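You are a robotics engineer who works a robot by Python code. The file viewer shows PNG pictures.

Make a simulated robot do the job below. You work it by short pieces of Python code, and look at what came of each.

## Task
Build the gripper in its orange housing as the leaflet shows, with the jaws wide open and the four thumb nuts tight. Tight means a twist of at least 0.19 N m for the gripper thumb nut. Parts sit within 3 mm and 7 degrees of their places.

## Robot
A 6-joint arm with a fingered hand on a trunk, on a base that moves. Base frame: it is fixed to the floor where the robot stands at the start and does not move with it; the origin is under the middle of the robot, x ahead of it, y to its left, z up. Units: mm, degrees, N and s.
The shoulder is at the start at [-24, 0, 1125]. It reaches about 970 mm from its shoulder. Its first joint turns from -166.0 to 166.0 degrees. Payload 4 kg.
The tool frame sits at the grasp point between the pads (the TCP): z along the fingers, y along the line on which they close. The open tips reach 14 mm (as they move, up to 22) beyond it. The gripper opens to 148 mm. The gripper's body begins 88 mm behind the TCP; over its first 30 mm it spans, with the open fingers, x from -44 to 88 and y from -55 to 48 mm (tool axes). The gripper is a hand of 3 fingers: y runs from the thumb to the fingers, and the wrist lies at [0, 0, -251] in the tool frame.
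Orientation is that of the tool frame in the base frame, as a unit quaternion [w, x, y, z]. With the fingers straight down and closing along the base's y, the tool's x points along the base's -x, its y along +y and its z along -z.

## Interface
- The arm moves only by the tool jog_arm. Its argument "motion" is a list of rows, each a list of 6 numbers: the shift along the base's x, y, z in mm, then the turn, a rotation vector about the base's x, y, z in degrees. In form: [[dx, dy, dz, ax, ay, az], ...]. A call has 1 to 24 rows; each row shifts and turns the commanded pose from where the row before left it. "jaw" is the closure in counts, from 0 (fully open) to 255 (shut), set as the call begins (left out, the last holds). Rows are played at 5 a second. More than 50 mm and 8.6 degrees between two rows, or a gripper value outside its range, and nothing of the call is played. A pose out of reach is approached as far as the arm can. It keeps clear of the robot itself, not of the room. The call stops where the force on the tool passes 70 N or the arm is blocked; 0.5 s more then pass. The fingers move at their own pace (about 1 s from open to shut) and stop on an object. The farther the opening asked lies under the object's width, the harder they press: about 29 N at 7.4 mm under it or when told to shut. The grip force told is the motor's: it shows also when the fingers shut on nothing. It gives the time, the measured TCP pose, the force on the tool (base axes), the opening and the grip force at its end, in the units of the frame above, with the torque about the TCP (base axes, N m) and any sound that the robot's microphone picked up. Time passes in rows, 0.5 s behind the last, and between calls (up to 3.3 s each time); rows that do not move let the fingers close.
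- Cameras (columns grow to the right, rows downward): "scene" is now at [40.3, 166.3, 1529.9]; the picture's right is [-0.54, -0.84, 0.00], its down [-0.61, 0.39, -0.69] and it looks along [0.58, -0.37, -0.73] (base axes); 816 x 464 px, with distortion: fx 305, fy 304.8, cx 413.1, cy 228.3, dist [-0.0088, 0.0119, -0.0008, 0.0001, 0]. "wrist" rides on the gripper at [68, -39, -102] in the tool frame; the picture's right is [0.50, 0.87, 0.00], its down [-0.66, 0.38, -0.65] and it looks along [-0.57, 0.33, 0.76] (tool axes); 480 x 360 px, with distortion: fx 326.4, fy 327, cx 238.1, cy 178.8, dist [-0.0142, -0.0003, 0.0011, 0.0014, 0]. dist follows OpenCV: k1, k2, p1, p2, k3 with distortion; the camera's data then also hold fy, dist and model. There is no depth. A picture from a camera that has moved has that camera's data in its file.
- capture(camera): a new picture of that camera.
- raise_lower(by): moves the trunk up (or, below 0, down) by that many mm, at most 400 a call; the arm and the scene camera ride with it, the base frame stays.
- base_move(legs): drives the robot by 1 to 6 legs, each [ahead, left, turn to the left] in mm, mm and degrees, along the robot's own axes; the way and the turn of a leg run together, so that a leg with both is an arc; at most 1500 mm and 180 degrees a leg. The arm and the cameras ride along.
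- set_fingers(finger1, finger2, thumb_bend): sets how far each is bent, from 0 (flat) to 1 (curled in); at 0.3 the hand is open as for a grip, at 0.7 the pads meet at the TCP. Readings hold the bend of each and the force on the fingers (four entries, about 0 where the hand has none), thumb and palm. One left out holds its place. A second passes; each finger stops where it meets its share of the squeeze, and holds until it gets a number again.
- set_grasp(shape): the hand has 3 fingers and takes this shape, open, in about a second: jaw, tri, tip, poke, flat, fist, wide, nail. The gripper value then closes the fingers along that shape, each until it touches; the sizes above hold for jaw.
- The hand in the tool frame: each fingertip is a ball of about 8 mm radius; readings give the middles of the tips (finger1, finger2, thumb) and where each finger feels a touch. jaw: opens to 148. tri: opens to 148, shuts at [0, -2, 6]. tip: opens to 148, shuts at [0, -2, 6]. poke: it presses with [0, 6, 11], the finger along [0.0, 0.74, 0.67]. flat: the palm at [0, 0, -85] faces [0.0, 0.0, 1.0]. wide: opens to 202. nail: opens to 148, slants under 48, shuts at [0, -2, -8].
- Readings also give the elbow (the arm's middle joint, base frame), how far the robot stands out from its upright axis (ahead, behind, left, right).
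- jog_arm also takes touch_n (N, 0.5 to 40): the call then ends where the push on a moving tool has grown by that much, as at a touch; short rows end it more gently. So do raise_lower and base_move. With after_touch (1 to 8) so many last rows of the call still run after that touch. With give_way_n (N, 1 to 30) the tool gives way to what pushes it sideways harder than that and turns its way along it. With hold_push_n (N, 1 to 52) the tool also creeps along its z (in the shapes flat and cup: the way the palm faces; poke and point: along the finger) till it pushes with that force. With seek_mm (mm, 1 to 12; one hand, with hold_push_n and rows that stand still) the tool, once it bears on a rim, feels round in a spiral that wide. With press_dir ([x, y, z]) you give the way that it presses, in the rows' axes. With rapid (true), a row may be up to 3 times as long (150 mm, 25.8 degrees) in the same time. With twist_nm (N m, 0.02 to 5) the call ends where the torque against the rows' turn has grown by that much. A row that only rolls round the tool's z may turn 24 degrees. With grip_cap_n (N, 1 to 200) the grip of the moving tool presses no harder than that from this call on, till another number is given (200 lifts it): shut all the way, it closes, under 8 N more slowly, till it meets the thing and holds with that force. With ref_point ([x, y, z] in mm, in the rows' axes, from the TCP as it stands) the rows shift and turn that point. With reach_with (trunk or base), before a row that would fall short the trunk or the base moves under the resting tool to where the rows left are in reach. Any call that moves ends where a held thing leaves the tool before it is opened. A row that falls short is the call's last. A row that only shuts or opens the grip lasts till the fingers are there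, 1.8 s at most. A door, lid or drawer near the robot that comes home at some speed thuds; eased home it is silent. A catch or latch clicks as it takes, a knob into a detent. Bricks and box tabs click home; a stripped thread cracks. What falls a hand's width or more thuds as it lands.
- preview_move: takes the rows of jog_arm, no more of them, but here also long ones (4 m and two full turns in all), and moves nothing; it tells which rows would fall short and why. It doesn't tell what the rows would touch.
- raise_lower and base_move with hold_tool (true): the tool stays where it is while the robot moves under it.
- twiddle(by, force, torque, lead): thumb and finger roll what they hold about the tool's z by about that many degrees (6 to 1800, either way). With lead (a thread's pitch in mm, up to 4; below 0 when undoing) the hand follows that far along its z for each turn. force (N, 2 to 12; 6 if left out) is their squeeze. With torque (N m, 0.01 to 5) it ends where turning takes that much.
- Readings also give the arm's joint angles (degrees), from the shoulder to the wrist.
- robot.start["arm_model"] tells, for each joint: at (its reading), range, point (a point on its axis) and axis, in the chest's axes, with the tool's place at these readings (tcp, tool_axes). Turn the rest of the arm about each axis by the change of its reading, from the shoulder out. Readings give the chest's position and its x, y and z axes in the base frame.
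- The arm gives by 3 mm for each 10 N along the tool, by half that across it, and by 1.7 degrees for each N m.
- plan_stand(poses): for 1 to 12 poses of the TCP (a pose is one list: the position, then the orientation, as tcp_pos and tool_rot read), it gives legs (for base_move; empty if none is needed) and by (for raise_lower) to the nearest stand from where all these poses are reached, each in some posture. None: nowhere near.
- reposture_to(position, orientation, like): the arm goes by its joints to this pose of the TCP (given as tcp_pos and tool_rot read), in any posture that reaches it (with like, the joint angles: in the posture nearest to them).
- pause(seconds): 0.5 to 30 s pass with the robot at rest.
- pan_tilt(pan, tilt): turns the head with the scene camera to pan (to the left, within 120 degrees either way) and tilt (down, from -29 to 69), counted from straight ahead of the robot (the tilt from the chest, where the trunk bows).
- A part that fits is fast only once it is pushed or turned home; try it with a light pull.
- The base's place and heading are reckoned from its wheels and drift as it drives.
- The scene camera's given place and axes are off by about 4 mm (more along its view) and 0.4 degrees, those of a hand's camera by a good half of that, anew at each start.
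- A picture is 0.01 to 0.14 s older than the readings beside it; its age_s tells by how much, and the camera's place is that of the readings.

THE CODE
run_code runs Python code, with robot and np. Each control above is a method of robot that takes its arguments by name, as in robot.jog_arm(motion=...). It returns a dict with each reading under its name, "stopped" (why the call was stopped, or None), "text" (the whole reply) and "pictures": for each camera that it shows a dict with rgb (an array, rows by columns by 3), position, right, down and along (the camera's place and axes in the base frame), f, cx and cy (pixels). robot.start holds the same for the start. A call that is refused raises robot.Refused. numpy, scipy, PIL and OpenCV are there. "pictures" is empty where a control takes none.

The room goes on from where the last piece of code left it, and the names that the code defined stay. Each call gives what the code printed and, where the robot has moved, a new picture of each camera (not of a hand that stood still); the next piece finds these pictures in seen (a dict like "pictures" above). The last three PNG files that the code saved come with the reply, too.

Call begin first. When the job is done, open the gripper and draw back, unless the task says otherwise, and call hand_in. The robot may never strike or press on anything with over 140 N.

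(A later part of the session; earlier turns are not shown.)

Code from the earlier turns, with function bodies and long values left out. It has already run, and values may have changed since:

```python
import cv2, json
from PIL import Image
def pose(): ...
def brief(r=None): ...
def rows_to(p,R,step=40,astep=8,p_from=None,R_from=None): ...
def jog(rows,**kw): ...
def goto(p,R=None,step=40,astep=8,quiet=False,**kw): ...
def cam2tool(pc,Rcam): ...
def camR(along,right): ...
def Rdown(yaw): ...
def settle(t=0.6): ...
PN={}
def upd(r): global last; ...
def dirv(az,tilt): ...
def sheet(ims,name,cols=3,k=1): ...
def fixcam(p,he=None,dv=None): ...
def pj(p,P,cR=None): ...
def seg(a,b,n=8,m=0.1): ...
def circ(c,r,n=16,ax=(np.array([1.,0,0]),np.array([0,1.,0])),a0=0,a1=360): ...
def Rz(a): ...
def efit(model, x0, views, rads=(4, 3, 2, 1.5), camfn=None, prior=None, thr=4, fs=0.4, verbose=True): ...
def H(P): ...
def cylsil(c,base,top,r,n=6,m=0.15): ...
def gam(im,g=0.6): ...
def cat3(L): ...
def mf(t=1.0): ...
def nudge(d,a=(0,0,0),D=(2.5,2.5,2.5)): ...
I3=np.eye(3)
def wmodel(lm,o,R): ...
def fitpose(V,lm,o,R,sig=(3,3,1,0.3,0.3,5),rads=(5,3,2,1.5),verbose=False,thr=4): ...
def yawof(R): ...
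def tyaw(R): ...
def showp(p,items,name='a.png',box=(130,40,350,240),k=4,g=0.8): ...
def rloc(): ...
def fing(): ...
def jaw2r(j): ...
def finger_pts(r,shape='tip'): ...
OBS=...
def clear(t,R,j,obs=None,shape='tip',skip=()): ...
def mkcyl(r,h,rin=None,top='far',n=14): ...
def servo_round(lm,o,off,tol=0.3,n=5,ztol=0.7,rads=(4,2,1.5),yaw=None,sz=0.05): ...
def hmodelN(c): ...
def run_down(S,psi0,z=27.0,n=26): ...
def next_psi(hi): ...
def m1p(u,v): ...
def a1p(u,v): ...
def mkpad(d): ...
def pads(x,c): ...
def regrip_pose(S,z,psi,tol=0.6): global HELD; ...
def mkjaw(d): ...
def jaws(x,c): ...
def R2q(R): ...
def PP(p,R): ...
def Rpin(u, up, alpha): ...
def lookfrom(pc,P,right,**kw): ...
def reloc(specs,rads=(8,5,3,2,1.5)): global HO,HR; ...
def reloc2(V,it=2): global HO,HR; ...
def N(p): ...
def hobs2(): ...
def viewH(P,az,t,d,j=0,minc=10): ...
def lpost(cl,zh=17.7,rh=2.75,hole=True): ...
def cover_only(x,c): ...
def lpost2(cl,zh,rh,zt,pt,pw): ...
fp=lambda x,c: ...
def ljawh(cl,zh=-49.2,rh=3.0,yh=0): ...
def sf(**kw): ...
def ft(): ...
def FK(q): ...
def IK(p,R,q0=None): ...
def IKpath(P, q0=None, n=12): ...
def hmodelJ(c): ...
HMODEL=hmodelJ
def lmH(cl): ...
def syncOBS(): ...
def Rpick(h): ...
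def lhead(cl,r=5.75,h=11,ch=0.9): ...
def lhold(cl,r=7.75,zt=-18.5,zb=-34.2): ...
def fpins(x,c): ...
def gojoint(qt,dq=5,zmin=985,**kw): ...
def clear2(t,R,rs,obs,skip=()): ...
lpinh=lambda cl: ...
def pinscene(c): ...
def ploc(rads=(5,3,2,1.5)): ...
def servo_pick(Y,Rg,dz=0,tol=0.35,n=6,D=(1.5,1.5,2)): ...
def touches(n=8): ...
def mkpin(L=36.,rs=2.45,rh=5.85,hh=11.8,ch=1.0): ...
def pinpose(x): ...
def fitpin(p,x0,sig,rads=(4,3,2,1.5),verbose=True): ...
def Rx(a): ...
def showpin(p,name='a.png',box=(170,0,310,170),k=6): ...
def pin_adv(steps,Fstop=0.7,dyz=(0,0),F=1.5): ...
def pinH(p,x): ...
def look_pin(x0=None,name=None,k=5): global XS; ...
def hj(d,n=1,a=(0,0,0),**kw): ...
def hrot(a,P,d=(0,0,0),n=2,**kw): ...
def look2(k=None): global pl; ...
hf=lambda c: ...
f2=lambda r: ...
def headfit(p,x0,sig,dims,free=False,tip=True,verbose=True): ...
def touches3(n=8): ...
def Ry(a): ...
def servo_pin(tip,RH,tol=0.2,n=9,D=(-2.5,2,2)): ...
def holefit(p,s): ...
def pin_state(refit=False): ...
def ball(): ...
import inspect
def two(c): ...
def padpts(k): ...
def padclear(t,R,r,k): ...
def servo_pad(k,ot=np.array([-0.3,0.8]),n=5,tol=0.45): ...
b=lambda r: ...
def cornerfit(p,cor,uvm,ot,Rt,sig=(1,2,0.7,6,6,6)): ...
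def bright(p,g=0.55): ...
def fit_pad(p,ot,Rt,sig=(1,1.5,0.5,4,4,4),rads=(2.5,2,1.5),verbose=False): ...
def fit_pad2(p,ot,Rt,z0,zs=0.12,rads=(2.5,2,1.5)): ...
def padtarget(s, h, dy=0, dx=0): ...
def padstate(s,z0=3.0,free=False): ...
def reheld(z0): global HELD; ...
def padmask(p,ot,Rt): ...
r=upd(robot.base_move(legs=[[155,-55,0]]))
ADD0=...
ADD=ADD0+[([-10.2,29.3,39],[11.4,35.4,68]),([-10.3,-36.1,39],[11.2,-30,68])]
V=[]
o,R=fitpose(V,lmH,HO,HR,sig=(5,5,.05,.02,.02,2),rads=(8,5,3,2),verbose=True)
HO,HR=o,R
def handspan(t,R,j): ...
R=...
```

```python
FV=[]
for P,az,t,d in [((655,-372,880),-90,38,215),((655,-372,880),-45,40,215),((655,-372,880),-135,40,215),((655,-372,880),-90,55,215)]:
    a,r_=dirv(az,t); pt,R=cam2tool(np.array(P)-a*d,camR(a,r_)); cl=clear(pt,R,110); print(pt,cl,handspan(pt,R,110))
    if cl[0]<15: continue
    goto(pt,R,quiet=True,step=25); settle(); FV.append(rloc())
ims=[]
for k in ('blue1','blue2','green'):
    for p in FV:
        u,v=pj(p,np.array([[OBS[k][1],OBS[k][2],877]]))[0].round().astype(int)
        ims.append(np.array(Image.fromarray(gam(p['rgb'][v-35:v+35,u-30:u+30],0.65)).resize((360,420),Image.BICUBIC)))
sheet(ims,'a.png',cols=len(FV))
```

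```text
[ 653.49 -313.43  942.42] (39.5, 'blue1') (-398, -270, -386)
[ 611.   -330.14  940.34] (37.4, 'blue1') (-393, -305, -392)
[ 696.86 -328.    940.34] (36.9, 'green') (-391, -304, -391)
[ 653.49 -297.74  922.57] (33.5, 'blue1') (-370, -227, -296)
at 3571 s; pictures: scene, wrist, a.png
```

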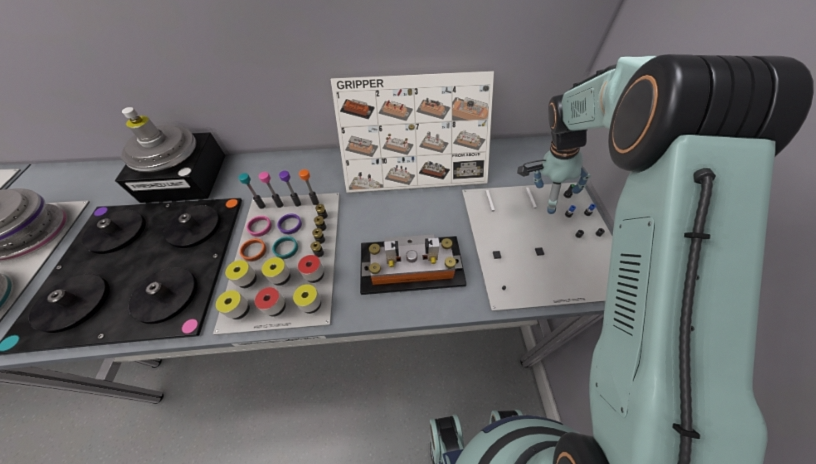

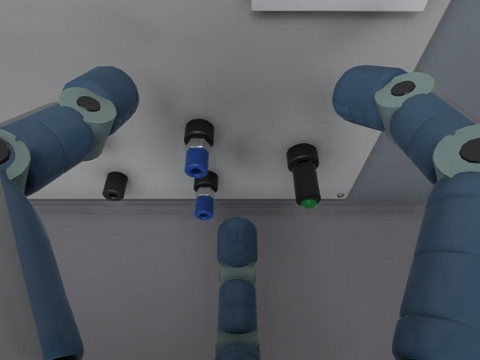

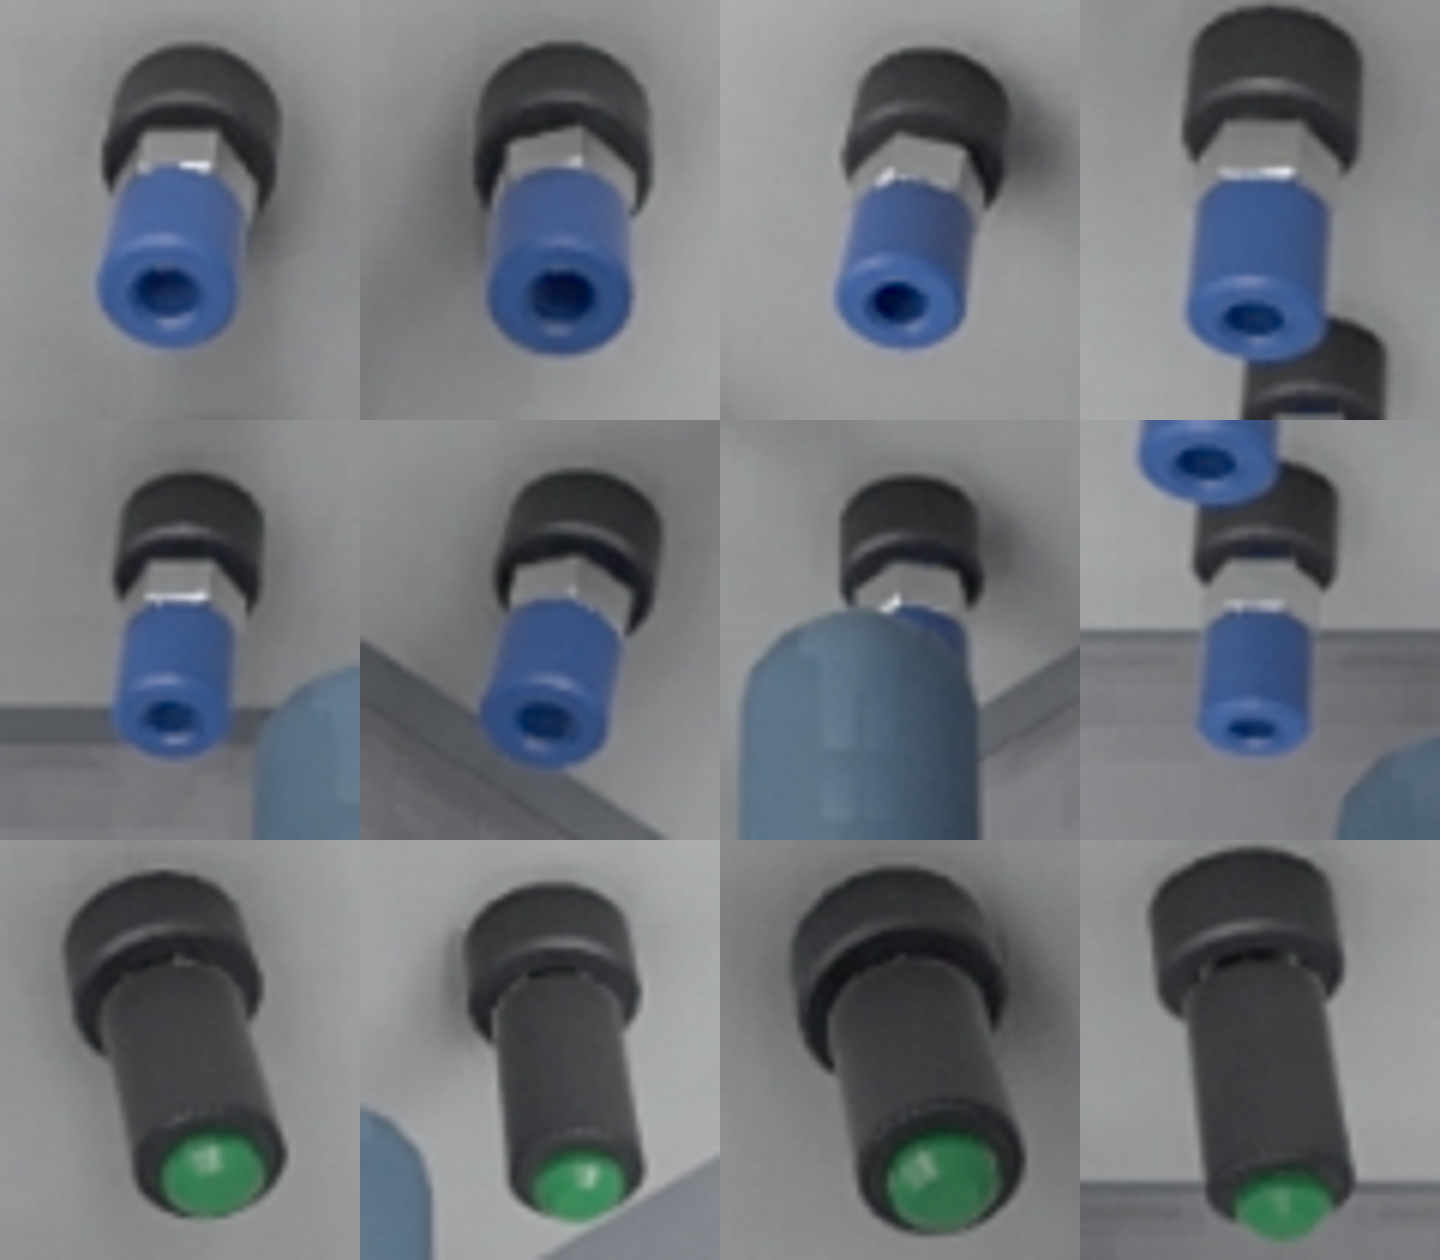

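```python
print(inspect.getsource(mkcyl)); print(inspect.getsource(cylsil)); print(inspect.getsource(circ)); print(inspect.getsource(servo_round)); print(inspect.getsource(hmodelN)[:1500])
A=Image.fromarray(gam(PN[(2,3)][150:250,150:440],0.6).astype(np.uint8)).resize((1450,500),Image.BICUBIC)
B=Image.fromarray(gam(PN[(2,2)][100:250,200:490],0.6).astype(np.uint8)).resize((1450,750),Image.BICUBIC)
Image.fromarray(np.vstack([np.array(A),np.array(B)])).save('a.png')
A=Image.fromarray(gam(PN[(2,1)][0:290,200:600],0.7).astype(np.uint8)).resize((1400,1015),Image.BICUBIC).save('b.png')
```

```text
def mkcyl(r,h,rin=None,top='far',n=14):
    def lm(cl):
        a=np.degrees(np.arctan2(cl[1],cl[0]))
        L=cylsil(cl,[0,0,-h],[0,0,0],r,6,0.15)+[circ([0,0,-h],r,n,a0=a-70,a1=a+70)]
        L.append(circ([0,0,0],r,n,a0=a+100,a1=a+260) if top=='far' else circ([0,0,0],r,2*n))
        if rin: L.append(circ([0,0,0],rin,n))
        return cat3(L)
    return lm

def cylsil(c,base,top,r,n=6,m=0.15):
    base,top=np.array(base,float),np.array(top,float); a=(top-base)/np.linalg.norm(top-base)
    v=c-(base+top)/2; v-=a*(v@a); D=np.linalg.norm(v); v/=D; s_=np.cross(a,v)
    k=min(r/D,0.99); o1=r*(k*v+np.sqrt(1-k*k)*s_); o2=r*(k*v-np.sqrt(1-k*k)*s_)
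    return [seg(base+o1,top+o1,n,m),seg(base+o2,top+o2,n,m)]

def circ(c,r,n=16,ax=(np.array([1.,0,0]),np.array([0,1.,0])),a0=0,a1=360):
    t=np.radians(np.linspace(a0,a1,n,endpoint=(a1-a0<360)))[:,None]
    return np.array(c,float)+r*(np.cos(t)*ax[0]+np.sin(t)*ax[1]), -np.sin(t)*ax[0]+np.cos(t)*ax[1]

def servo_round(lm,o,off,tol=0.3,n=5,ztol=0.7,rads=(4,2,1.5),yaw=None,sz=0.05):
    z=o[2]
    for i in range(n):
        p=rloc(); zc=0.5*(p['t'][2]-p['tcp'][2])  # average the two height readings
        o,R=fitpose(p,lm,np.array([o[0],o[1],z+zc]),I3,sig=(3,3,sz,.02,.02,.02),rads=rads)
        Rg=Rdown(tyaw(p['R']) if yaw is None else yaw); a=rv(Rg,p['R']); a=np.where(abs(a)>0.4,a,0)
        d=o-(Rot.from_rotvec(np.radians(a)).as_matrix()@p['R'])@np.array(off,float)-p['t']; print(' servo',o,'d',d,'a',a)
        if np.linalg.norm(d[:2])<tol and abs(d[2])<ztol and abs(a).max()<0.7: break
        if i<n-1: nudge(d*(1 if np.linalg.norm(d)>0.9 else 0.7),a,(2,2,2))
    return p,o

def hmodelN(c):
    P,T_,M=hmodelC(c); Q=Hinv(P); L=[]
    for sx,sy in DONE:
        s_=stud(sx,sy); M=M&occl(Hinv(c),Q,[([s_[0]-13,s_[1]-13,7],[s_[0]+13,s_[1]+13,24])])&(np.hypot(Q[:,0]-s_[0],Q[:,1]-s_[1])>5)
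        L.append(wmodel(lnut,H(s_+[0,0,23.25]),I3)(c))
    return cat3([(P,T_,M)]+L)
at 3571 s; pictures: a.png, b.png
```

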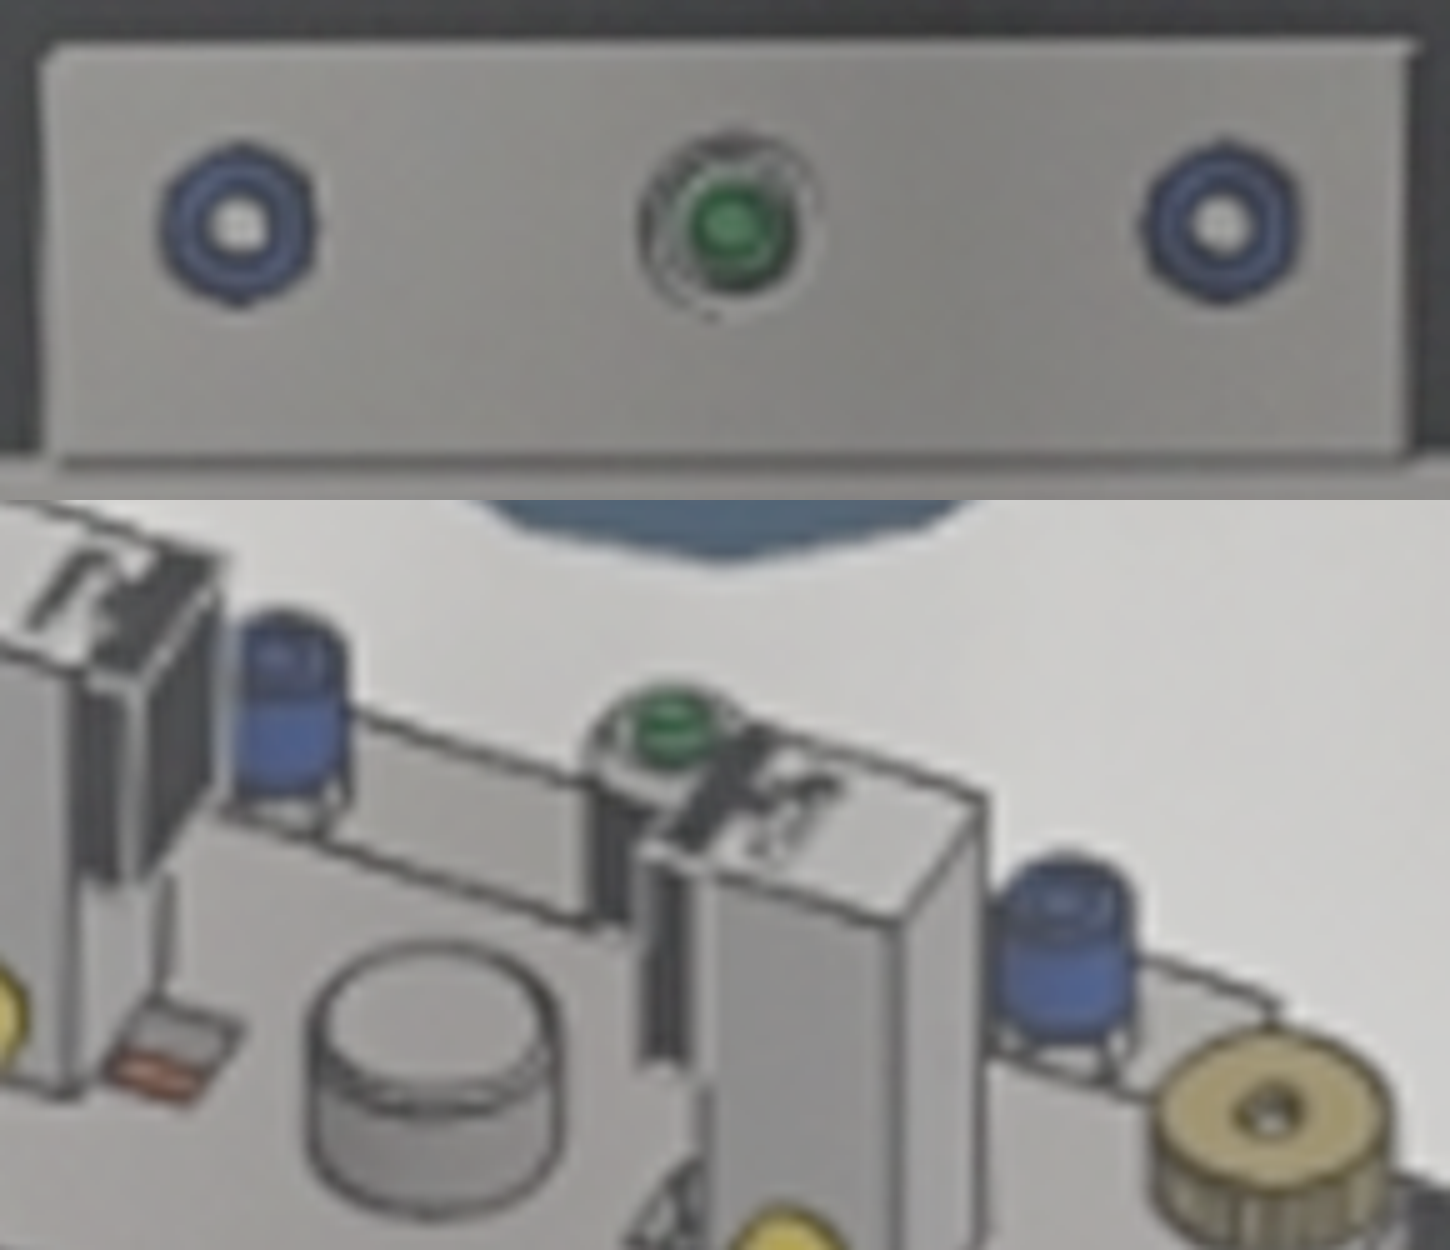

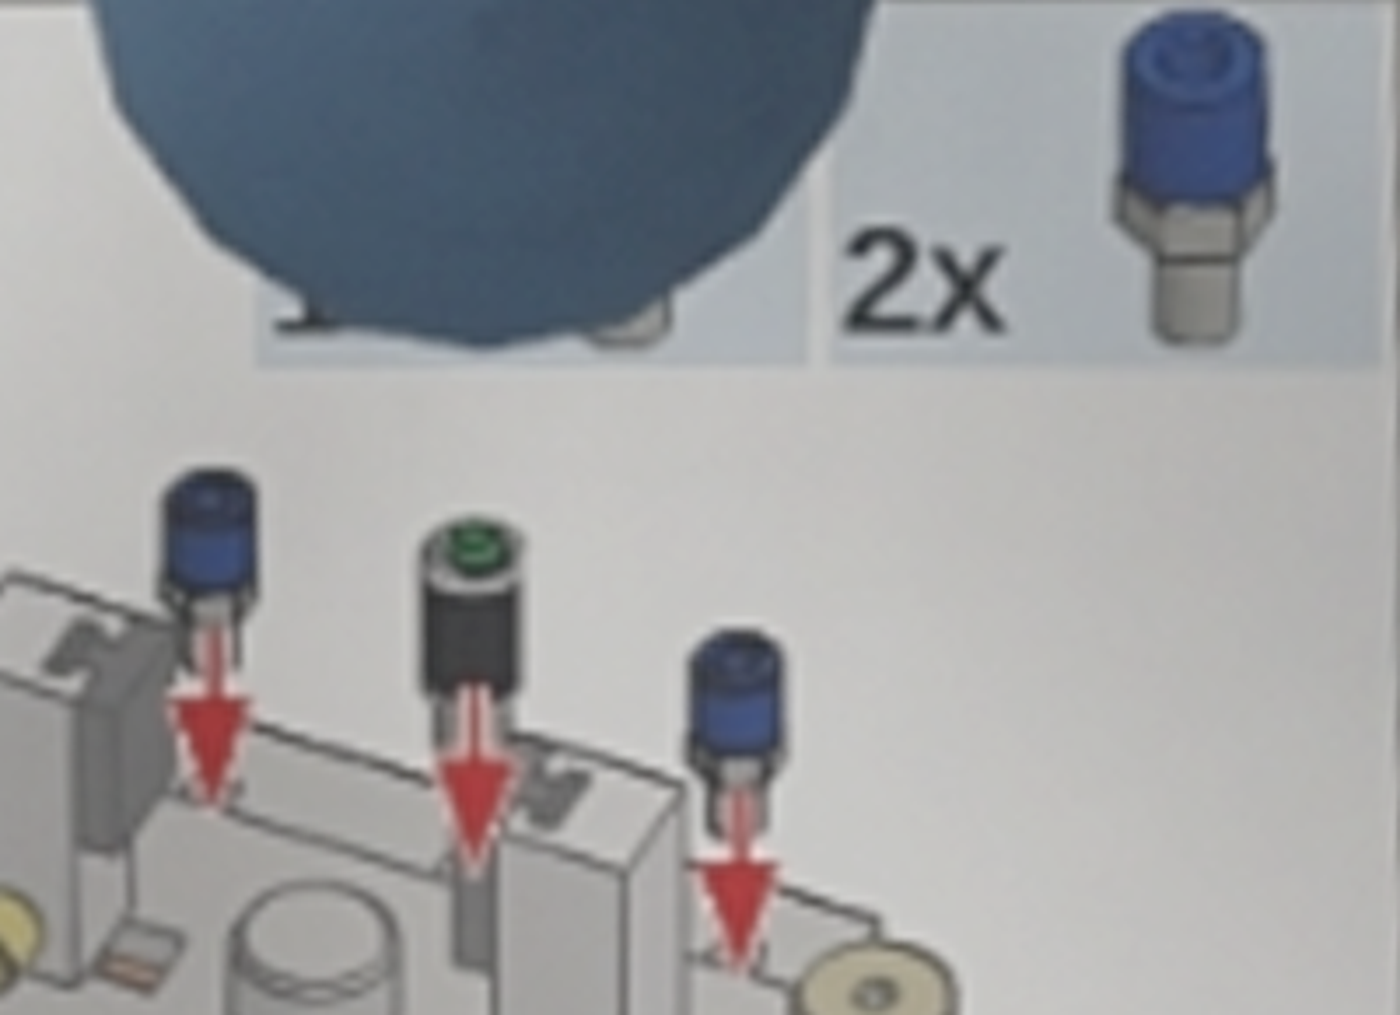

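```python
def nomask(p):
    # mask only the fingers (greyer blue), not the saturated blue and green parts
    hsv=cv2.cvtColor(cv2.GaussianBlur(p['rgb'],(3,3),0),cv2.COLOR_RGB2HSV)
    return hsv
p=FV[0]; hs=nomask(p)
for nm,P in [('blue',[OBS['blue1'][1],OBS['blue1'][2]+6.5,884]),('green',[OBS['green'][1],OBS['green'][2],898])]:
    u,v=pj(p,np.array([P]))[0].round().astype(int); print(nm,hs[v,u],p['rgb'][v,u])
print('finger',hs[240,238],hs[85,110],hs[250,30],hs[80,360])
def mkfit(d,shank=None):
    rb,hb,rh,hh=d[:4]   # blue radius and length, hexagon's corner radius and length; origin at the top
    def lm(cl):
        a=np.degrees(np.arctan2(cl[1],cl[0]))
        L=cylsil(cl,[0,0,-hb],[0,0,-1],rb,7,0.12)+[circ([0,0,-0.4],rb-0.15,14,a0=a+100,a1=a+260),circ([0,0,-hb],rb,10,a0=a-60,a1=a+60)]
        L=[(l[0],l[1],np.ones(len(l[0]),bool)) for l in L]
        C=[np.array([rh*np.cos(t),rh*np.sin(t),0]) for t in np.radians(np.arange(7)*60)]
        vis=[(cl-(C[i]+C[i+1])/2)[:2]@(C[i]+C[i+1])[:2]>0 for i in range(6)]
        for i in range(6):
            s=seg(C[i]-[0,0,hb+hh],C[i+1]-[0,0,hb+hh],4,0.2); L.append((s[0],s[1],np.full(4,vis[i])))
            s=seg(C[i]-[0,0,hb+hh],C[i]-[0,0,hb],3,0.25); L.append((s[0],s[1],np.full(3,vis[i] or vis[i-1])))
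        if shank:
            rs,ls=shank; S=cylsil(cl,[0,0,-hb-hh-ls+1.5],[0,0,-hb-hh-ls+5],rs,3,0.1)+[circ([0,0,-hb-hh-ls],rs-0.7,8,a0=a-70,a1=a+70)]
            L+=[(l[0],l[1],np.ones(len(l[0]),bool)) for l in S]
        return cat3(L)
    return lm
def mksens(d,shank=None):
    r,h=d[:2]
    def lm(cl):
        a=np.degrees(np.arctan2(cl[1],cl[0]))
        L=cylsil(cl,[0,0,-h],[0,0,-1],r,10,0.12)+[circ([0,0,-0.4],r-0.15,6,a0=a+95,a1=a+135),circ([0,0,-0.4],r-0.15,6,a0=a-135,a1=a-95),circ([0,0,-h],r,10,a0=a-60,a1=a+60)]
        if shank:
            rs,ls=shank; L+=cylsil(cl,[0,0,-h-ls+1.5],[0,0,-h-ls+5],rs,3,0.1)+[circ([0,0,-h-ls],rs-0.7,8,a0=a-70,a1=a+70)]
        return cat3(L)
    return lm
def mkholder(r,h=12):
    def lm(cl):
        a=np.degrees(np.arctan2(cl[1],cl[0])); return cat3(cylsil(cl,[0,0,0],[0,0,h-1],r,5,0.15)+[circ([0,0,0],r,12,a0=a-75,a1=a+75)])
    return lm
def fmask2(p):
    hs=nomask(p); m=((hs[...,0]>95)&(hs[...,0]<110)&(hs[...,1]>70)&(hs[...,1]<175)).astype(np.uint8)
    m=cv2.morphologyEx(m,cv2.MORPH_OPEN,np.ones((5,5),np.uint8)); p['mask']=cv2.dilate(m,np.ones((5,5),np.uint8))>0; return p
for p in FV: fmask2(p)
x0=np.array([*OBS['blue1'][1:3],*OBS['blue2'][1:3],*OBS['green'][1:3],890,6.6,13,8,5.5,895.5,7.85,23,9.2,10.8,0,0]+[0]*12,float)
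def fm(x,c):
    L=[]
    for i in (0,1):
        L.append(wmodel(mkfit(x[7:11]),np.r_[x[2*i:2*i+2],x[6]],Rz(x[16+i]))(c)); L.append(wmodel(mkholder(x[14]),np.r_[x[2*i:2*i+2],857.3],I3)(c))
    L.append(wmodel(mksens(x[12:14]),np.r_[x[4:6],x[11]],I3)(c)); L.append(wmodel(mkholder(x[15]),np.r_[x[4:6],857.3],I3)(c))
    return cat3(L)
x=efit(fm,x0,FV,rads=(5,3,2,1.5),camfn=lambda x,i,p: fixcam(p,dv=np.r_[x[18+3*i:21+3*i],0,0,0]),prior=lambda x:0.3*x[18:]/0.7)
print(x); XF=x
for i,p in enumerate(FV): p['dv']=np.r_[x[18+3*i:21+3*i],0,0,0]
ims=[]
for k in (0,1,2):
    for p in FV:
        u,v=pj(p,np.array([[x[2*k],x[2*k+1],877]]))[0].round().astype(int)
        ims.append(showp(p,[lambda c:fm(x,c)],None,(u-30,v-35,u+30,v+35),k=6,g=0.65))
sheet(ims,'a.png',cols=len(FV))
```

```text
blue [111 172 117] [ 38  61 117]
green [ 70 166  89] [27 84 46]
finger [106 105  90] [105 108 102] [105  97  87] [105 110 118]
  med|res| [0.13, 0.11, 0.14, 0.11] n [229, 221, 193, 221]
[ 628.02 -348.87  627.49 -403.79  697.72 -374.39  891.52    6.71   13.34    7.55    7.18  896.63    7.79   26.11    9.25   10.72   -0.2    -1.31    0.65
    0.19    0.09   -1.11   -1.13   -0.32   -0.15    1.09   -0.71    0.61   -0.14    0.59]
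at 3571 s; pictures: a.png
```

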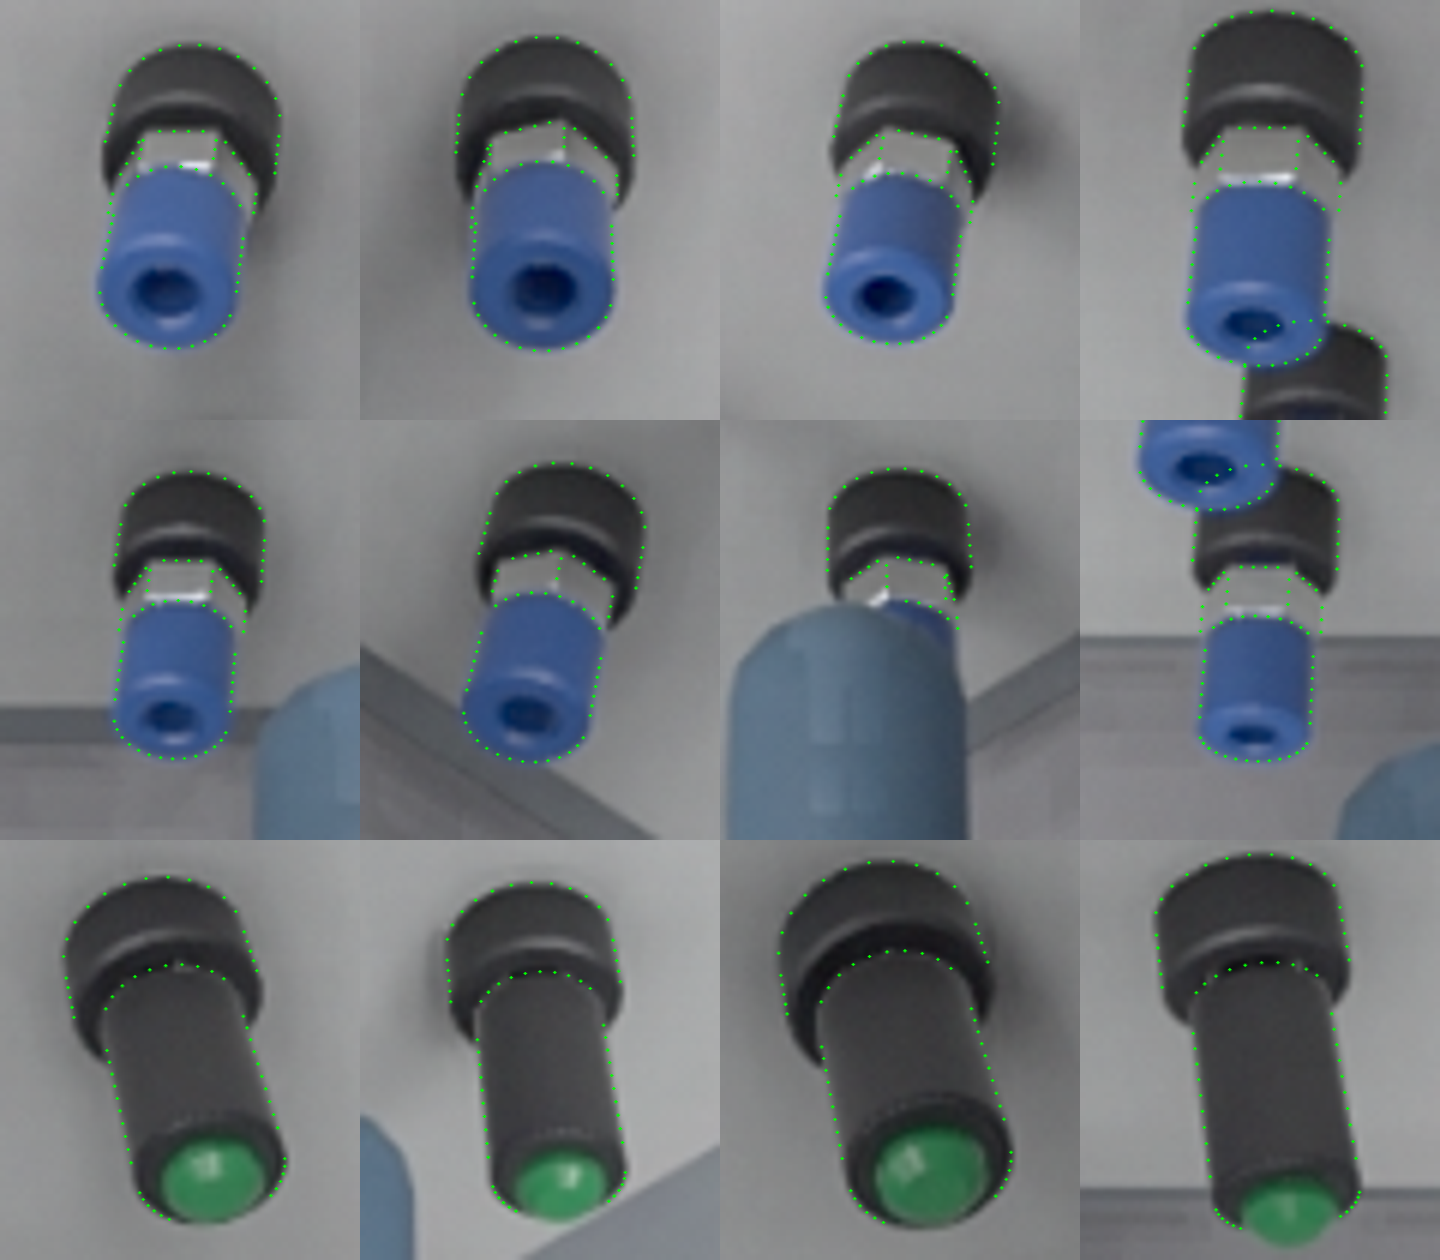

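```python
ZH=HO[2]
DF=XF[7:11]; DS=XF[12:14]
OBS['blue1']=('c',XF[0],XF[1],9,891.5); OBS['blue2']=('c',XF[2],XF[3],9,891.5); OBS['green']=('c',XF[4],XF[5],10,900)
MAN={}
def hobs3():
    o=hobs2()
    for s in (1,-1): o['pad%d'%s]=('b',*H([0.5,s*32.7,0])[:2],10.8,3.3,ZH+68.3)
    for k,(y,r,z) in MAN.items(): o[k]=('c',*H([57.8,y,0])[:2],r,ZH+z)
    return o
def scan(y,ztop,zt,r):
    out=[]
    for yaw in range(-250,-10,10):
        R=Rdown(yaw); t=H([57.8,y,ztop])-R@np.array([-0.4,1.3,zt])
        out.append((yaw,clear2(t,R,(r,r,r),hobs3())[:2],clear2(t,R,(r+4.5,)*3,hobs3())[0]))
    return out
print('sensor',scan(0,16.1,-2,14.3))
MAN['green']=(0,7.8,19)
print('blue+',scan(44.86,10.5,0.5,13.2)); print('blue-',scan(-44.86,10.5,0.5,13.2))
MAN={}
```

```text
sensor [(-250, (0.4, 'pad1'), -1.9), (-240, (-1.6, 'pad1'), -4.5), (-230, (-1.1, 'body'), -4.2), (-220, (-1.7, 'body'), -4.9), (-210, (-2.0, 'body'), -5.1), (-200, (-1.9, 'body'), -5.0), (-190, (-1.5, 'body'), -4.6), (-180, (-1.5, 'pad-1'), -4.3), (-170, (-0.2, 'pad-1'), -2.6), (-160, (2.2, 'body'), -0.1), (-150, (4.4, 'body'), 2.4), (-140, (1.8, 'body'), -0.4), (-130, (-1.8, 'pad1'), -4.0), (-120, (-3.8, 'pad1'), -6.5), (-110, (-2.7, 'body'), -5.4), (-100, (-3.4, 'body'), -6.1), (-90, (-3.7, 'body'), -6.5), (-80, (-3.5, 'body'), -6.2), (-70, (-2.9, 'body'), -5.4), (-60, (-3.8, 'pad-1'), -6.6), (-50, (-1.8, 'pad-1'), -4.0), (-40, (1.3, 'body'), -0.9), (-30, (3.8, 'body'), 1.9), (-20, (1.6, 'body'), -0.6)]
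blue+ [(-250, (-1.0, 'green'), -4.3), (-240, (-1.4, 'green'), -4.4), (-230, (-6.2, 'jaw1'), -8.3), (-220, (-8.5, 'jaw1'), -11.3), (-210, (-9.3, 'jaw1'), -12.1), (-200, (-8.8, 'jaw1'), -11.6), (-190, (-7.2, 'pad1'), -9.8), (-180, (-2.5, 'pad1'), -4.8), (-170, (-0.6, 'body'), -3.1), (-160, (1.0, 'nut0'), -1.4), (-150, (-2.2, 'nut0'), -5.8), (-140, (-3.3, 'nut0'), -7.6), (-130, (-2.4, 'nut0'), -6.0), (-120, (-2.7, 'body'), -5.7), (-110, (-8.4, 'jaw1'), -9.9), (-100, (-10.8, 'jaw1'), -13.1), (-90, (-11.6, 'jaw1'), -13.1), (-80, (-11.0, 'jaw1'), -13.1), (-70, (-9.2, 'pad1'), -11.4), (-60, (-3.0, 'body'), -5.9), (-50, (-1.6, 'body'), -4.3), (-40, (0.4, 'body'), -1.8), (-30, (-1.6, 'nut0'), -5.2), (-20, (-2.1, 'nut0'), -5.9)]
blue- [(-250, (-0.2, 'body'), -2.7), (-240, (-1.7, 'body'), -4.6), (-230, (-6.8, 'pad-1'), -9.3), (-220, (-8.7, 'pad-1'), -11.6), (-210, (-9.2, 'jaw-1'), -12.1), (-200, (-8.7, 'jaw-1'), -11.5), (-190, (-6.9, 'jaw-1'), -9.2), (-180, (-2.7, 'green'), -5.8), (-170, (-1.6, 'green'), -4.2), (-160, (-1.5, 'nut1'), -5.3), (-150, (-0.7, 'nut1'), -4.1), (-140, (0.3, 'body'), -1.9), (-130, (-1.7, 'body'), -4.5), (-120, (-3.3, 'body'), -5.9), (-110, (-9.1, 'pad-1'), -11.4), (-100, (-10.9, 'pad-1'), -13.1), (-90, (-11.5, 'jaw-1'), -13.1), (-80, (-10.9, 'jaw-1'), -13.1), (-70, (-8.5, 'jaw-1'), -9.8), (-60, (-3.6, 'body'), -6.0), (-50, (-2.2, 'nut1'), -5.9), (-40, (-3.3, 'nut1'), -7.5), (-30, (-2.2, 'nut1'), -5.8), (-20, (0.1, 'body'), -2.1)]
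at 3571 s; pictures: none, as the robot has not moved
```

```python
def scan2(y,ztop,zt,r,yaws):
    for up in (0,3,6):
        out=[]
        for yaw in yaws:
            R=Rdown(yaw); t=H([57.8,y,ztop+up])-R@np.array([-0.4,1.3,zt])
            c=clear2(t,R,(r,r,r),hobs3()); out.append((yaw,c[0],c[1],clear2(t,R,(r+3.5,)*3,hobs3())[0]))
        print('  up',up,out)
print('sensor'); scan2(0,16.1,0,14.3,(-160,-155,-150,-145,-140,-35,-30,-25))
for g in (0,1):
    MAN={'green':(0,7.8,19)} if g else {}
    print('blue+ green',g); scan2(44.86,10.5,0.5,13.2,(-170,-165,-160,-155,-150,-45,-40,-35)); print('blue-'); scan2(-44.86,10.5,0.5,13.2,(-150,-145,-140,-135,-130,-25,-20,-15))
MAN={}
```

```text
sensor
  up 0 [(-160, 3.4, 'body', 1.6), (-155, 4.4, 'body', 2.7), (-150, 5.4, 'body', 3.9), (-145, 4.2, 'body', 2.5), (-140, 3.0, 'body', 1.2), (-35, 3.6, 'body', 1.9), (-30, 4.8, 'body', 3.3), (-25, 3.8, 'body', 2.0)]
  up 3 [(-160, 5.1, 'body', 3.4), (-155, 5.9, 'body', 4.3), (-150, 6.9, 'body', 5.4), (-145, 5.8, 'body', 4.1), (-140, 4.1, 'pad1', 2.5), (-35, 5.2, 'body', 3.6), (-30, 6.3, 'body', 4.8), (-25, 5.3, 'body', 3.7)]
  up 6 [(-160, 5.1, 'pad-1', 3.5), (-155, 7.6, 'body', 5.9), (-150, 8.4, 'body', 6.9), (-145, 7.3, 'pad1', 5.7), (-140, 4.1, 'pad1', 2.5), (-35, 6.8, 'body', 5.2), (-30, 7.8, 'body', 6.3), (-25, 6.8, 'pad1', 5.3)]
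blue+ green 0
  up 0 [(-170, -0.6, 'body', -2.4), (-165, 0.3, 'body', -1.6), (-160, 1.0, 'nut0', -0.8), (-155, -0.8, 'nut0', -3.1), (-150, -2.2, 'nut0', -4.9), (-45, -0.7, 'body', -2.5), (-40, 0.4, 'body', -1.3), (-35, -0.6, 'nut0', -2.9)]
  up 3 [(-170, 1.4, 'body', -0.7), (-165, 2.2, 'body', 0.2), (-160, 2.1, 'nut0', -0.1), (-155, 0.3, 'nut0', -2.1), (-150, -1.0, 'nut0', -3.7), (-45, 1.1, 'body', -0.8), (-40, 2.0, 'nut0', -0.3), (-35, 0.6, 'nut0', -2.0)]
  up 6 [(-170, 3.3, 'body', 1.2), (-165, 4.0, 'body', 2.0), (-160, 3.3, 'nut0', 1.4), (-155, 1.7, 'nut0', -0.4), (-150, 0.5, 'nut0', -1.6), (-45, 3.0, 'body', 1.0), (-40, 3.2, 'nut0', 1.2), (-35, 2.0, 'nut0', -0.3)]
blue-
  up 0 [(-150, -0.7, 'nut1', -3.3), (-145, 0.4, 'nut1', -1.8), (-140, 0.3, 'body', -1.4), (-135, -0.8, 'body', -2.7), (-130, -1.7, 'body', -3.8), (-25, -0.9, 'nut1', -3.2), (-20, 0.1, 'body', -1.6), (-15, -0.8, 'body', -2.7)]
  up 3 [(-150, 0.6, 'nut1', -2.3), (-145, 1.7, 'nut1', -1.0), (-140, 2.1, 'body', 0.2), (-135, 1.0, 'body', -0.9), (-130, 0.1, 'body', -1.8), (-25, 0.2, 'nut1', -2.2), (-20, 1.8, 'body', -0.2), (-15, 1.0, 'body', -0.9)]
  up 6 [(-150, 2.0, 'nut1', -0.5), (-145, 2.9, 'nut1', 0.6), (-140, 3.9, 'body', 2.0), (-135, 2.9, 'body', 0.9), (-130, 2.0, 'body', -0.0), (-25, 1.6, 'nut1', -0.4), (-20, 3.2, 'nut1', 1.3), (-15, 2.8, 'body', 0.8)]
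blue+ green 1
  up 0 [(-170, -0.6, 'body', -2.4), (-165, 0.3, 'body', -1.6), (-160, 1.0, 'nut0', -0.8), (-155, -0.8, 'nut0', -3.1), (-150, -2.2, 'nut0', -4.9), (-45, -0.7, 'body', -2.5), (-40, 0.4, 'body', -1.3), (-35, -0.6, 'nut0', -2.9)]
  up 3 [(-170, 1.4, 'body', -0.7), (-165, 2.2, 'body', 0.2), (-160, 2.1, 'nut0', -0.1), (-155, 0.3, 'nut0', -2.1), (-150, -1.0, 'nut0', -3.7), (-45, 1.1, 'body', -0.8), (-40, 2.0, 'nut0', -0.3), (-35, 0.6, 'nut0', -2.0)]
  up 6 [(-170, 3.3, 'body', 1.2), (-165, 4.0, 'body', 2.0), (-160, 3.3, 'nut0', 1.4), (-155, 1.7, 'nut0', -0.4), (-150, 0.5, 'nut0', -1.6), (-45, 3.0, 'body', 1.0), (-40, 3.2, 'nut0', 1.2), (-35, 2.0, 'nut0', -0.3)]
blue-
  up 0 [(-150, -0.7, 'nut1', -3.3), (-145, 0.4, 'nut1', -1.8), (-140, 0.3, 'body', -1.4), (-135, -0.8, 'body', -2.7), (-130, -1.7, 'body', -3.8), (-25, -0.9, 'nut1', -3.2), (-20, 0.1, 'body', -1.6), (-15, -0.8, 'body', -2.7)]
  up 3 [(-150, 0.6, 'nut1', -2.3), (-145, 1.7, 'nut1', -1.0), (-140, 2.1, 'body', 0.2), (-135, 1.0, 'body', -0.9), (-130, 0.1, 'body', -1.8), (-25, 0.2, 'nut1', -2.2), (-20, 1.8, 'body', -0.2), (-15, 1.0, 'body', -0.9)]
  up 6 [(-150, 2.0, 'nut1', -0.5), (-145, 2.9, 'nut1', 0.6), (-140, 3.9, 'body', 2.0), (-135, 2.9, 'body', 0.9), (-130, 2.0, 'body', -0.0), (-25, 1.6, 'nut1', -0.4), (-20, 3.2, 'nut1', 1.3), (-15, 2.8, 'body', 0.8)]
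at 3571 s; pictures: none, as the robot has not moved
```

```python
def fmask(p):
    hsv=cv2.cvtColor(p['rgb'],cv2.COLOR_RGB2HSV); hs=cv2.cvtColor(cv2.GaussianBlur(p['rgb'],(5,5),0),cv2.COLOR_RGB2HSV)
    part=((hs[...,0]>=109)&(hs[...,0]<120)&(hs[...,1]>140))|((hs[...,0]>55)&(hs[...,0]<80)&(hs[...,1]>120))
    part=cv2.dilate(cv2.morphologyEx(part.astype(np.uint8),cv2.MORPH_OPEN,np.ones((3,3),np.uint8)),np.ones((5,5),np.uint8))>0
    m=(((hsv[...,0]>98)&(hsv[...,0]<110)&(hsv[...,1]>85))|((hsv[...,0]>65)&(hsv[...,0]<98)&(hsv[...,1]>30)&(hsv[...,2]>50)))&~part
    m=cv2.morphologyEx(m.astype(np.uint8),cv2.MORPH_OPEN,np.ones((3,3),np.uint8))
    if p.get('op',200)<110:
        cv2.fillPoly(m,[np.array([[0,360],[0,190],[20,135],[90,130],[105,360]]),np.array([[480,360],[480,190],[460,135],[375,135],[375,360]])],1)
    p['mask']=cv2.dilate(m,np.ones((5,5),np.uint8))>0
    return p
lsens=mksens(DS); lfit=mkfit(DF)
def withholder(lm,ztop,r):
    h=mkholder(r); return lambda cl: cat3([lm(cl),wmodel(h,np.array([0,0,857.3-ztop]),I3)(cl)])
lsH=withholder(lsens,XF[11],XF[15]); oS=np.r_[XF[4:6],XF[11]]
Rg=Rdown(-120); tg=oS-Rg@np.array([-0.4,1.0,0]); print(tg,clear(tg,Rg,212,skip=('green',)),handspan(tg,Rg,212))
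p0,_=pose(); goto([p0[0],p0[1],965],None,quiet=True,step=15)
goto(tg+[0,0,65],Rg,jaw=212,grip_cap_n=6,step=20); goto(tg+[0,0,24],Rg,step=10); settle()
p,o=servo_round(lsH,oS,[-0.4,1.0,22],yaw=-120,tol=0.4)
showp(p,[wmodel(lsH,o,I3)],'a.png',(160,30,320,220),k=5,g=0.6)
```

```text
[ 697.05 -373.54  896.63] (23.2, 'blue1') (-435, -325, -434)
t 3573.5 p [ 697.2 -373.5  961.9] z [-0.001, -0.005, -1.0] y [0.867, -0.498, 0.001] F [0.9, -0.3, 0.5] T [0.02, 0.03, -0.05] op 25.7 gf 0.0 stop None
t 3574.8 p [ 696.  -374.8  919.8] z [-0.002, 0.003, -1.0] y [0.866, -0.5, -0.003] F [0.0, -0.1, -0.7] T [0.0, -0.01, -0.02] op 24.6 gf 0.1 stop None
 servo [ 698.64 -374.91  895.98] d [ 1.62 -0.4  -0.97] a [0. 0. 0.]
 servo [ 698.06 -375.41  895.44] d [-0.31  0.13  1.04] a [0. 0. 0.]
 servo [ 697.36 -375.45  896.09] d [-0.98 -0.9  -0.88] a [0. 0. 0.]
 servo [ 697.71 -376.    896.14] d [1.35 0.76 0.56] a [0. 0. 0.]
 servo [ 697.79 -374.26  896.79] d [-0.87  0.21  0.59] a [0. 0. 0.]
at 3582 s; pictures: scene, wrist, a.png
```

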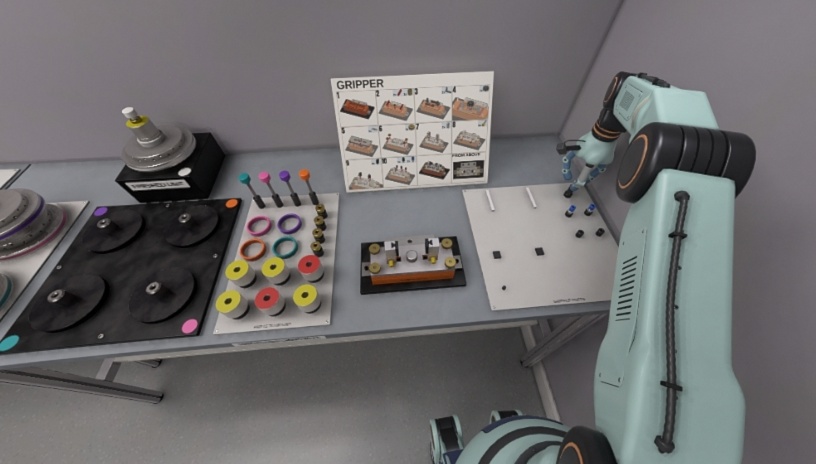

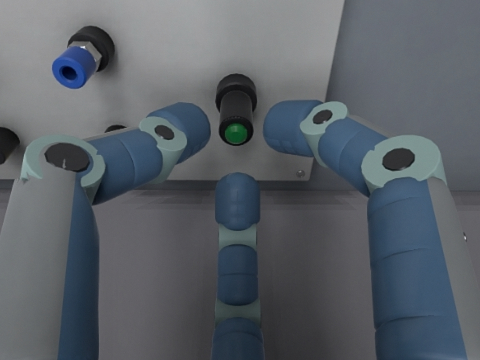

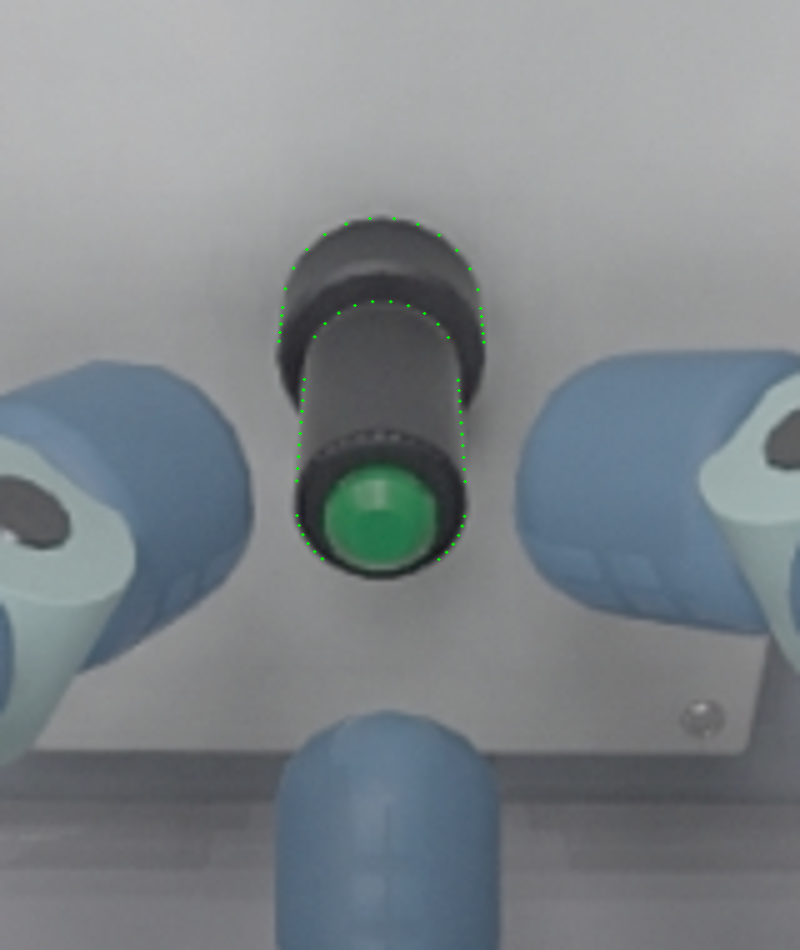

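```python
r=jog([[-0.8/21,0.2/21,-1,0,0,0]]*21,touch_n=1.5); brief(r); settle()
def round_rel(lm,o,n=1):
    p=rloc(); o,R=fitpose(p,lm,o,I3,sig=(3,3,2,.02,.02,.02),rads=(4,2,1.5)); return p,o,(o-p['t'])@p['R']
for i in range(5):
    p,o,it=round_rel(lsH,o); print(o,it)
    e=p['R']@(it-[-0.4,1.0,0])
    if np.linalg.norm(e[:2])<0.55 and abs(e[2])<1.0: break
    nudge(e*(0.8 if np.linalg.norm(e)<1.3 else 1),D=(1.3,1.3,2))
showp(p,[wmodel(lsH,o,I3)],'a.png',(160,60,320,220),k=6,g=0.6)
```

```text
t 3586.2 p [ 699.3 -374.5  898.6] z [0.001, 0.003, -1.0] y [0.866, -0.5, -0.001] F [0.1, 0.1, -0.6] T [-0.01, -0.01, -0.02] op 24.6 gf 0.1 stop None
[ 697.07 -374.65  896.16] [-0.26  0.31  0.8 ]
[ 698.56 -375.04  896.05] [-0.45  1.4  -0.21]
at 3588 s; pictures: scene, wrist, a.png
```

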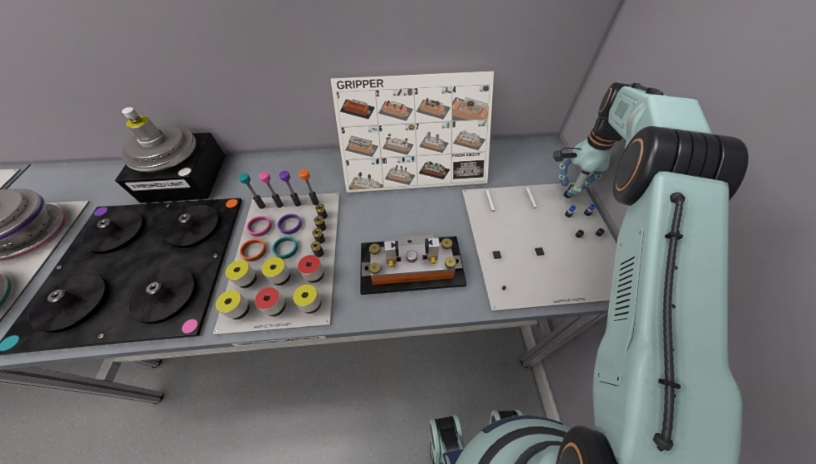

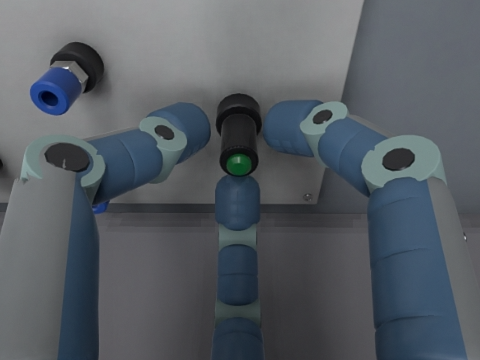

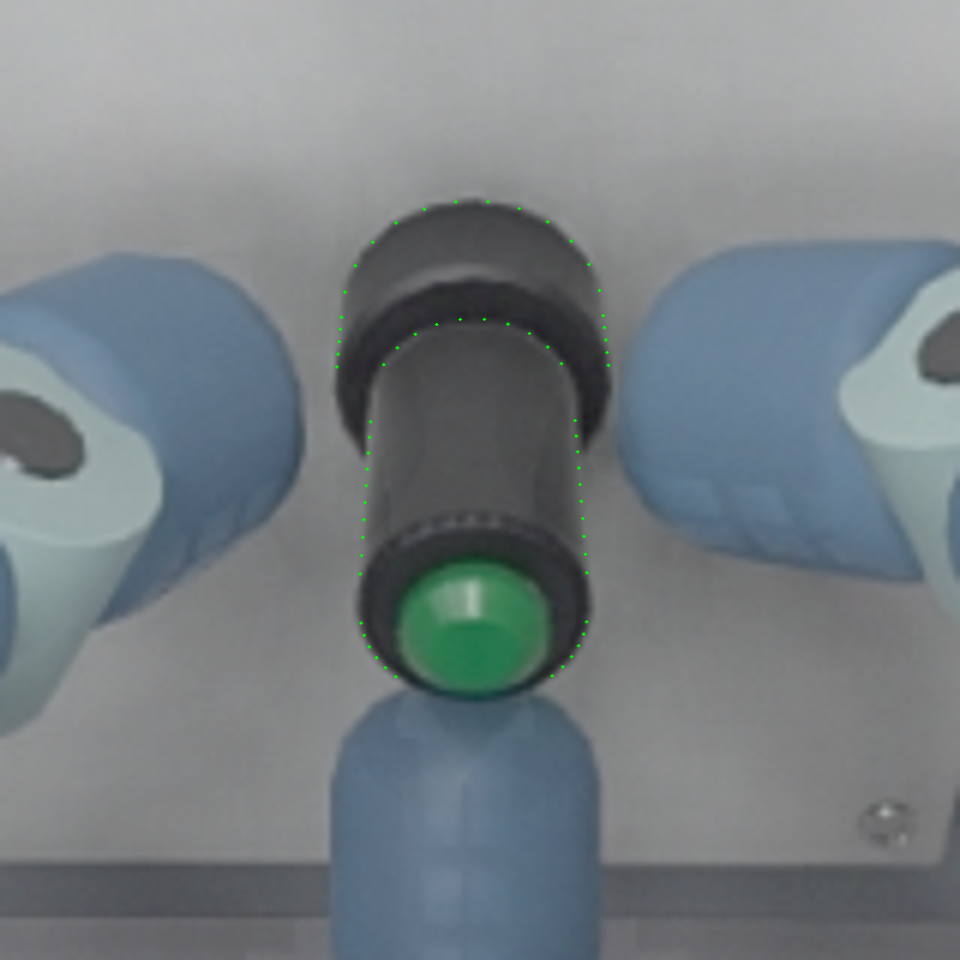

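```python
PG=p; itG=it
r=jog([[0]*6]*3,jaw=255,grip_cap_n=6); fing(); print(mf())
r=jog([[0,0,1.5,0,0,0]]*10+[[0,0,5,0,0,0]]*6); brief(r); settle(); fing()
ps=[rloc() for i in range(4)]
avg=np.mean([q['rgb'].astype(float) for q in ps],0)
Image.fromarray(gam(avg[80:200,190:290].astype(np.uint8),0.55)).resize((900,1080),Image.BICUBIC).save('a.png')
```

```text
op 11.4 gf 6.5 ff [5.6, 6.2, 0.1, 0.1, 5.3, 0.0] tips [[11.6, 6.8, 6.1], [-12.1, 7.4, 6.1], [0.1, -14.5, 6.0]] touch [[7.0, 4.0, 5.8], [-6.2, 4.5, 5.5], [0.7, -7.6, 6.1]]
[-0.11 -0.09  0.04]
t 3594.3 p [ 699.7 -374.2  942.3] z [0.001, 0.003, -1.0] y [0.866, -0.5, -0.001] F [-0.3, -0.6, -0.1] T [-0.02, -0.01, 0.0] op 11.7 gf 5.9 stop None
   op 11.7 gf 6.2 ff [5.6, 6.3, 0.0, 0.0, 5.3, 0.1] tips [[11.6, 6.8, 6.1], [-10.8, 7.1, 6.1], [0.1, -14.5, 6.0]] touch [[7.1, 5.2, 6.3], [-6.4, 4.6, 5.9], [-0.5, -7.8, 5.9]]
at 3595 s; pictures: scene, wrist, a.png
```

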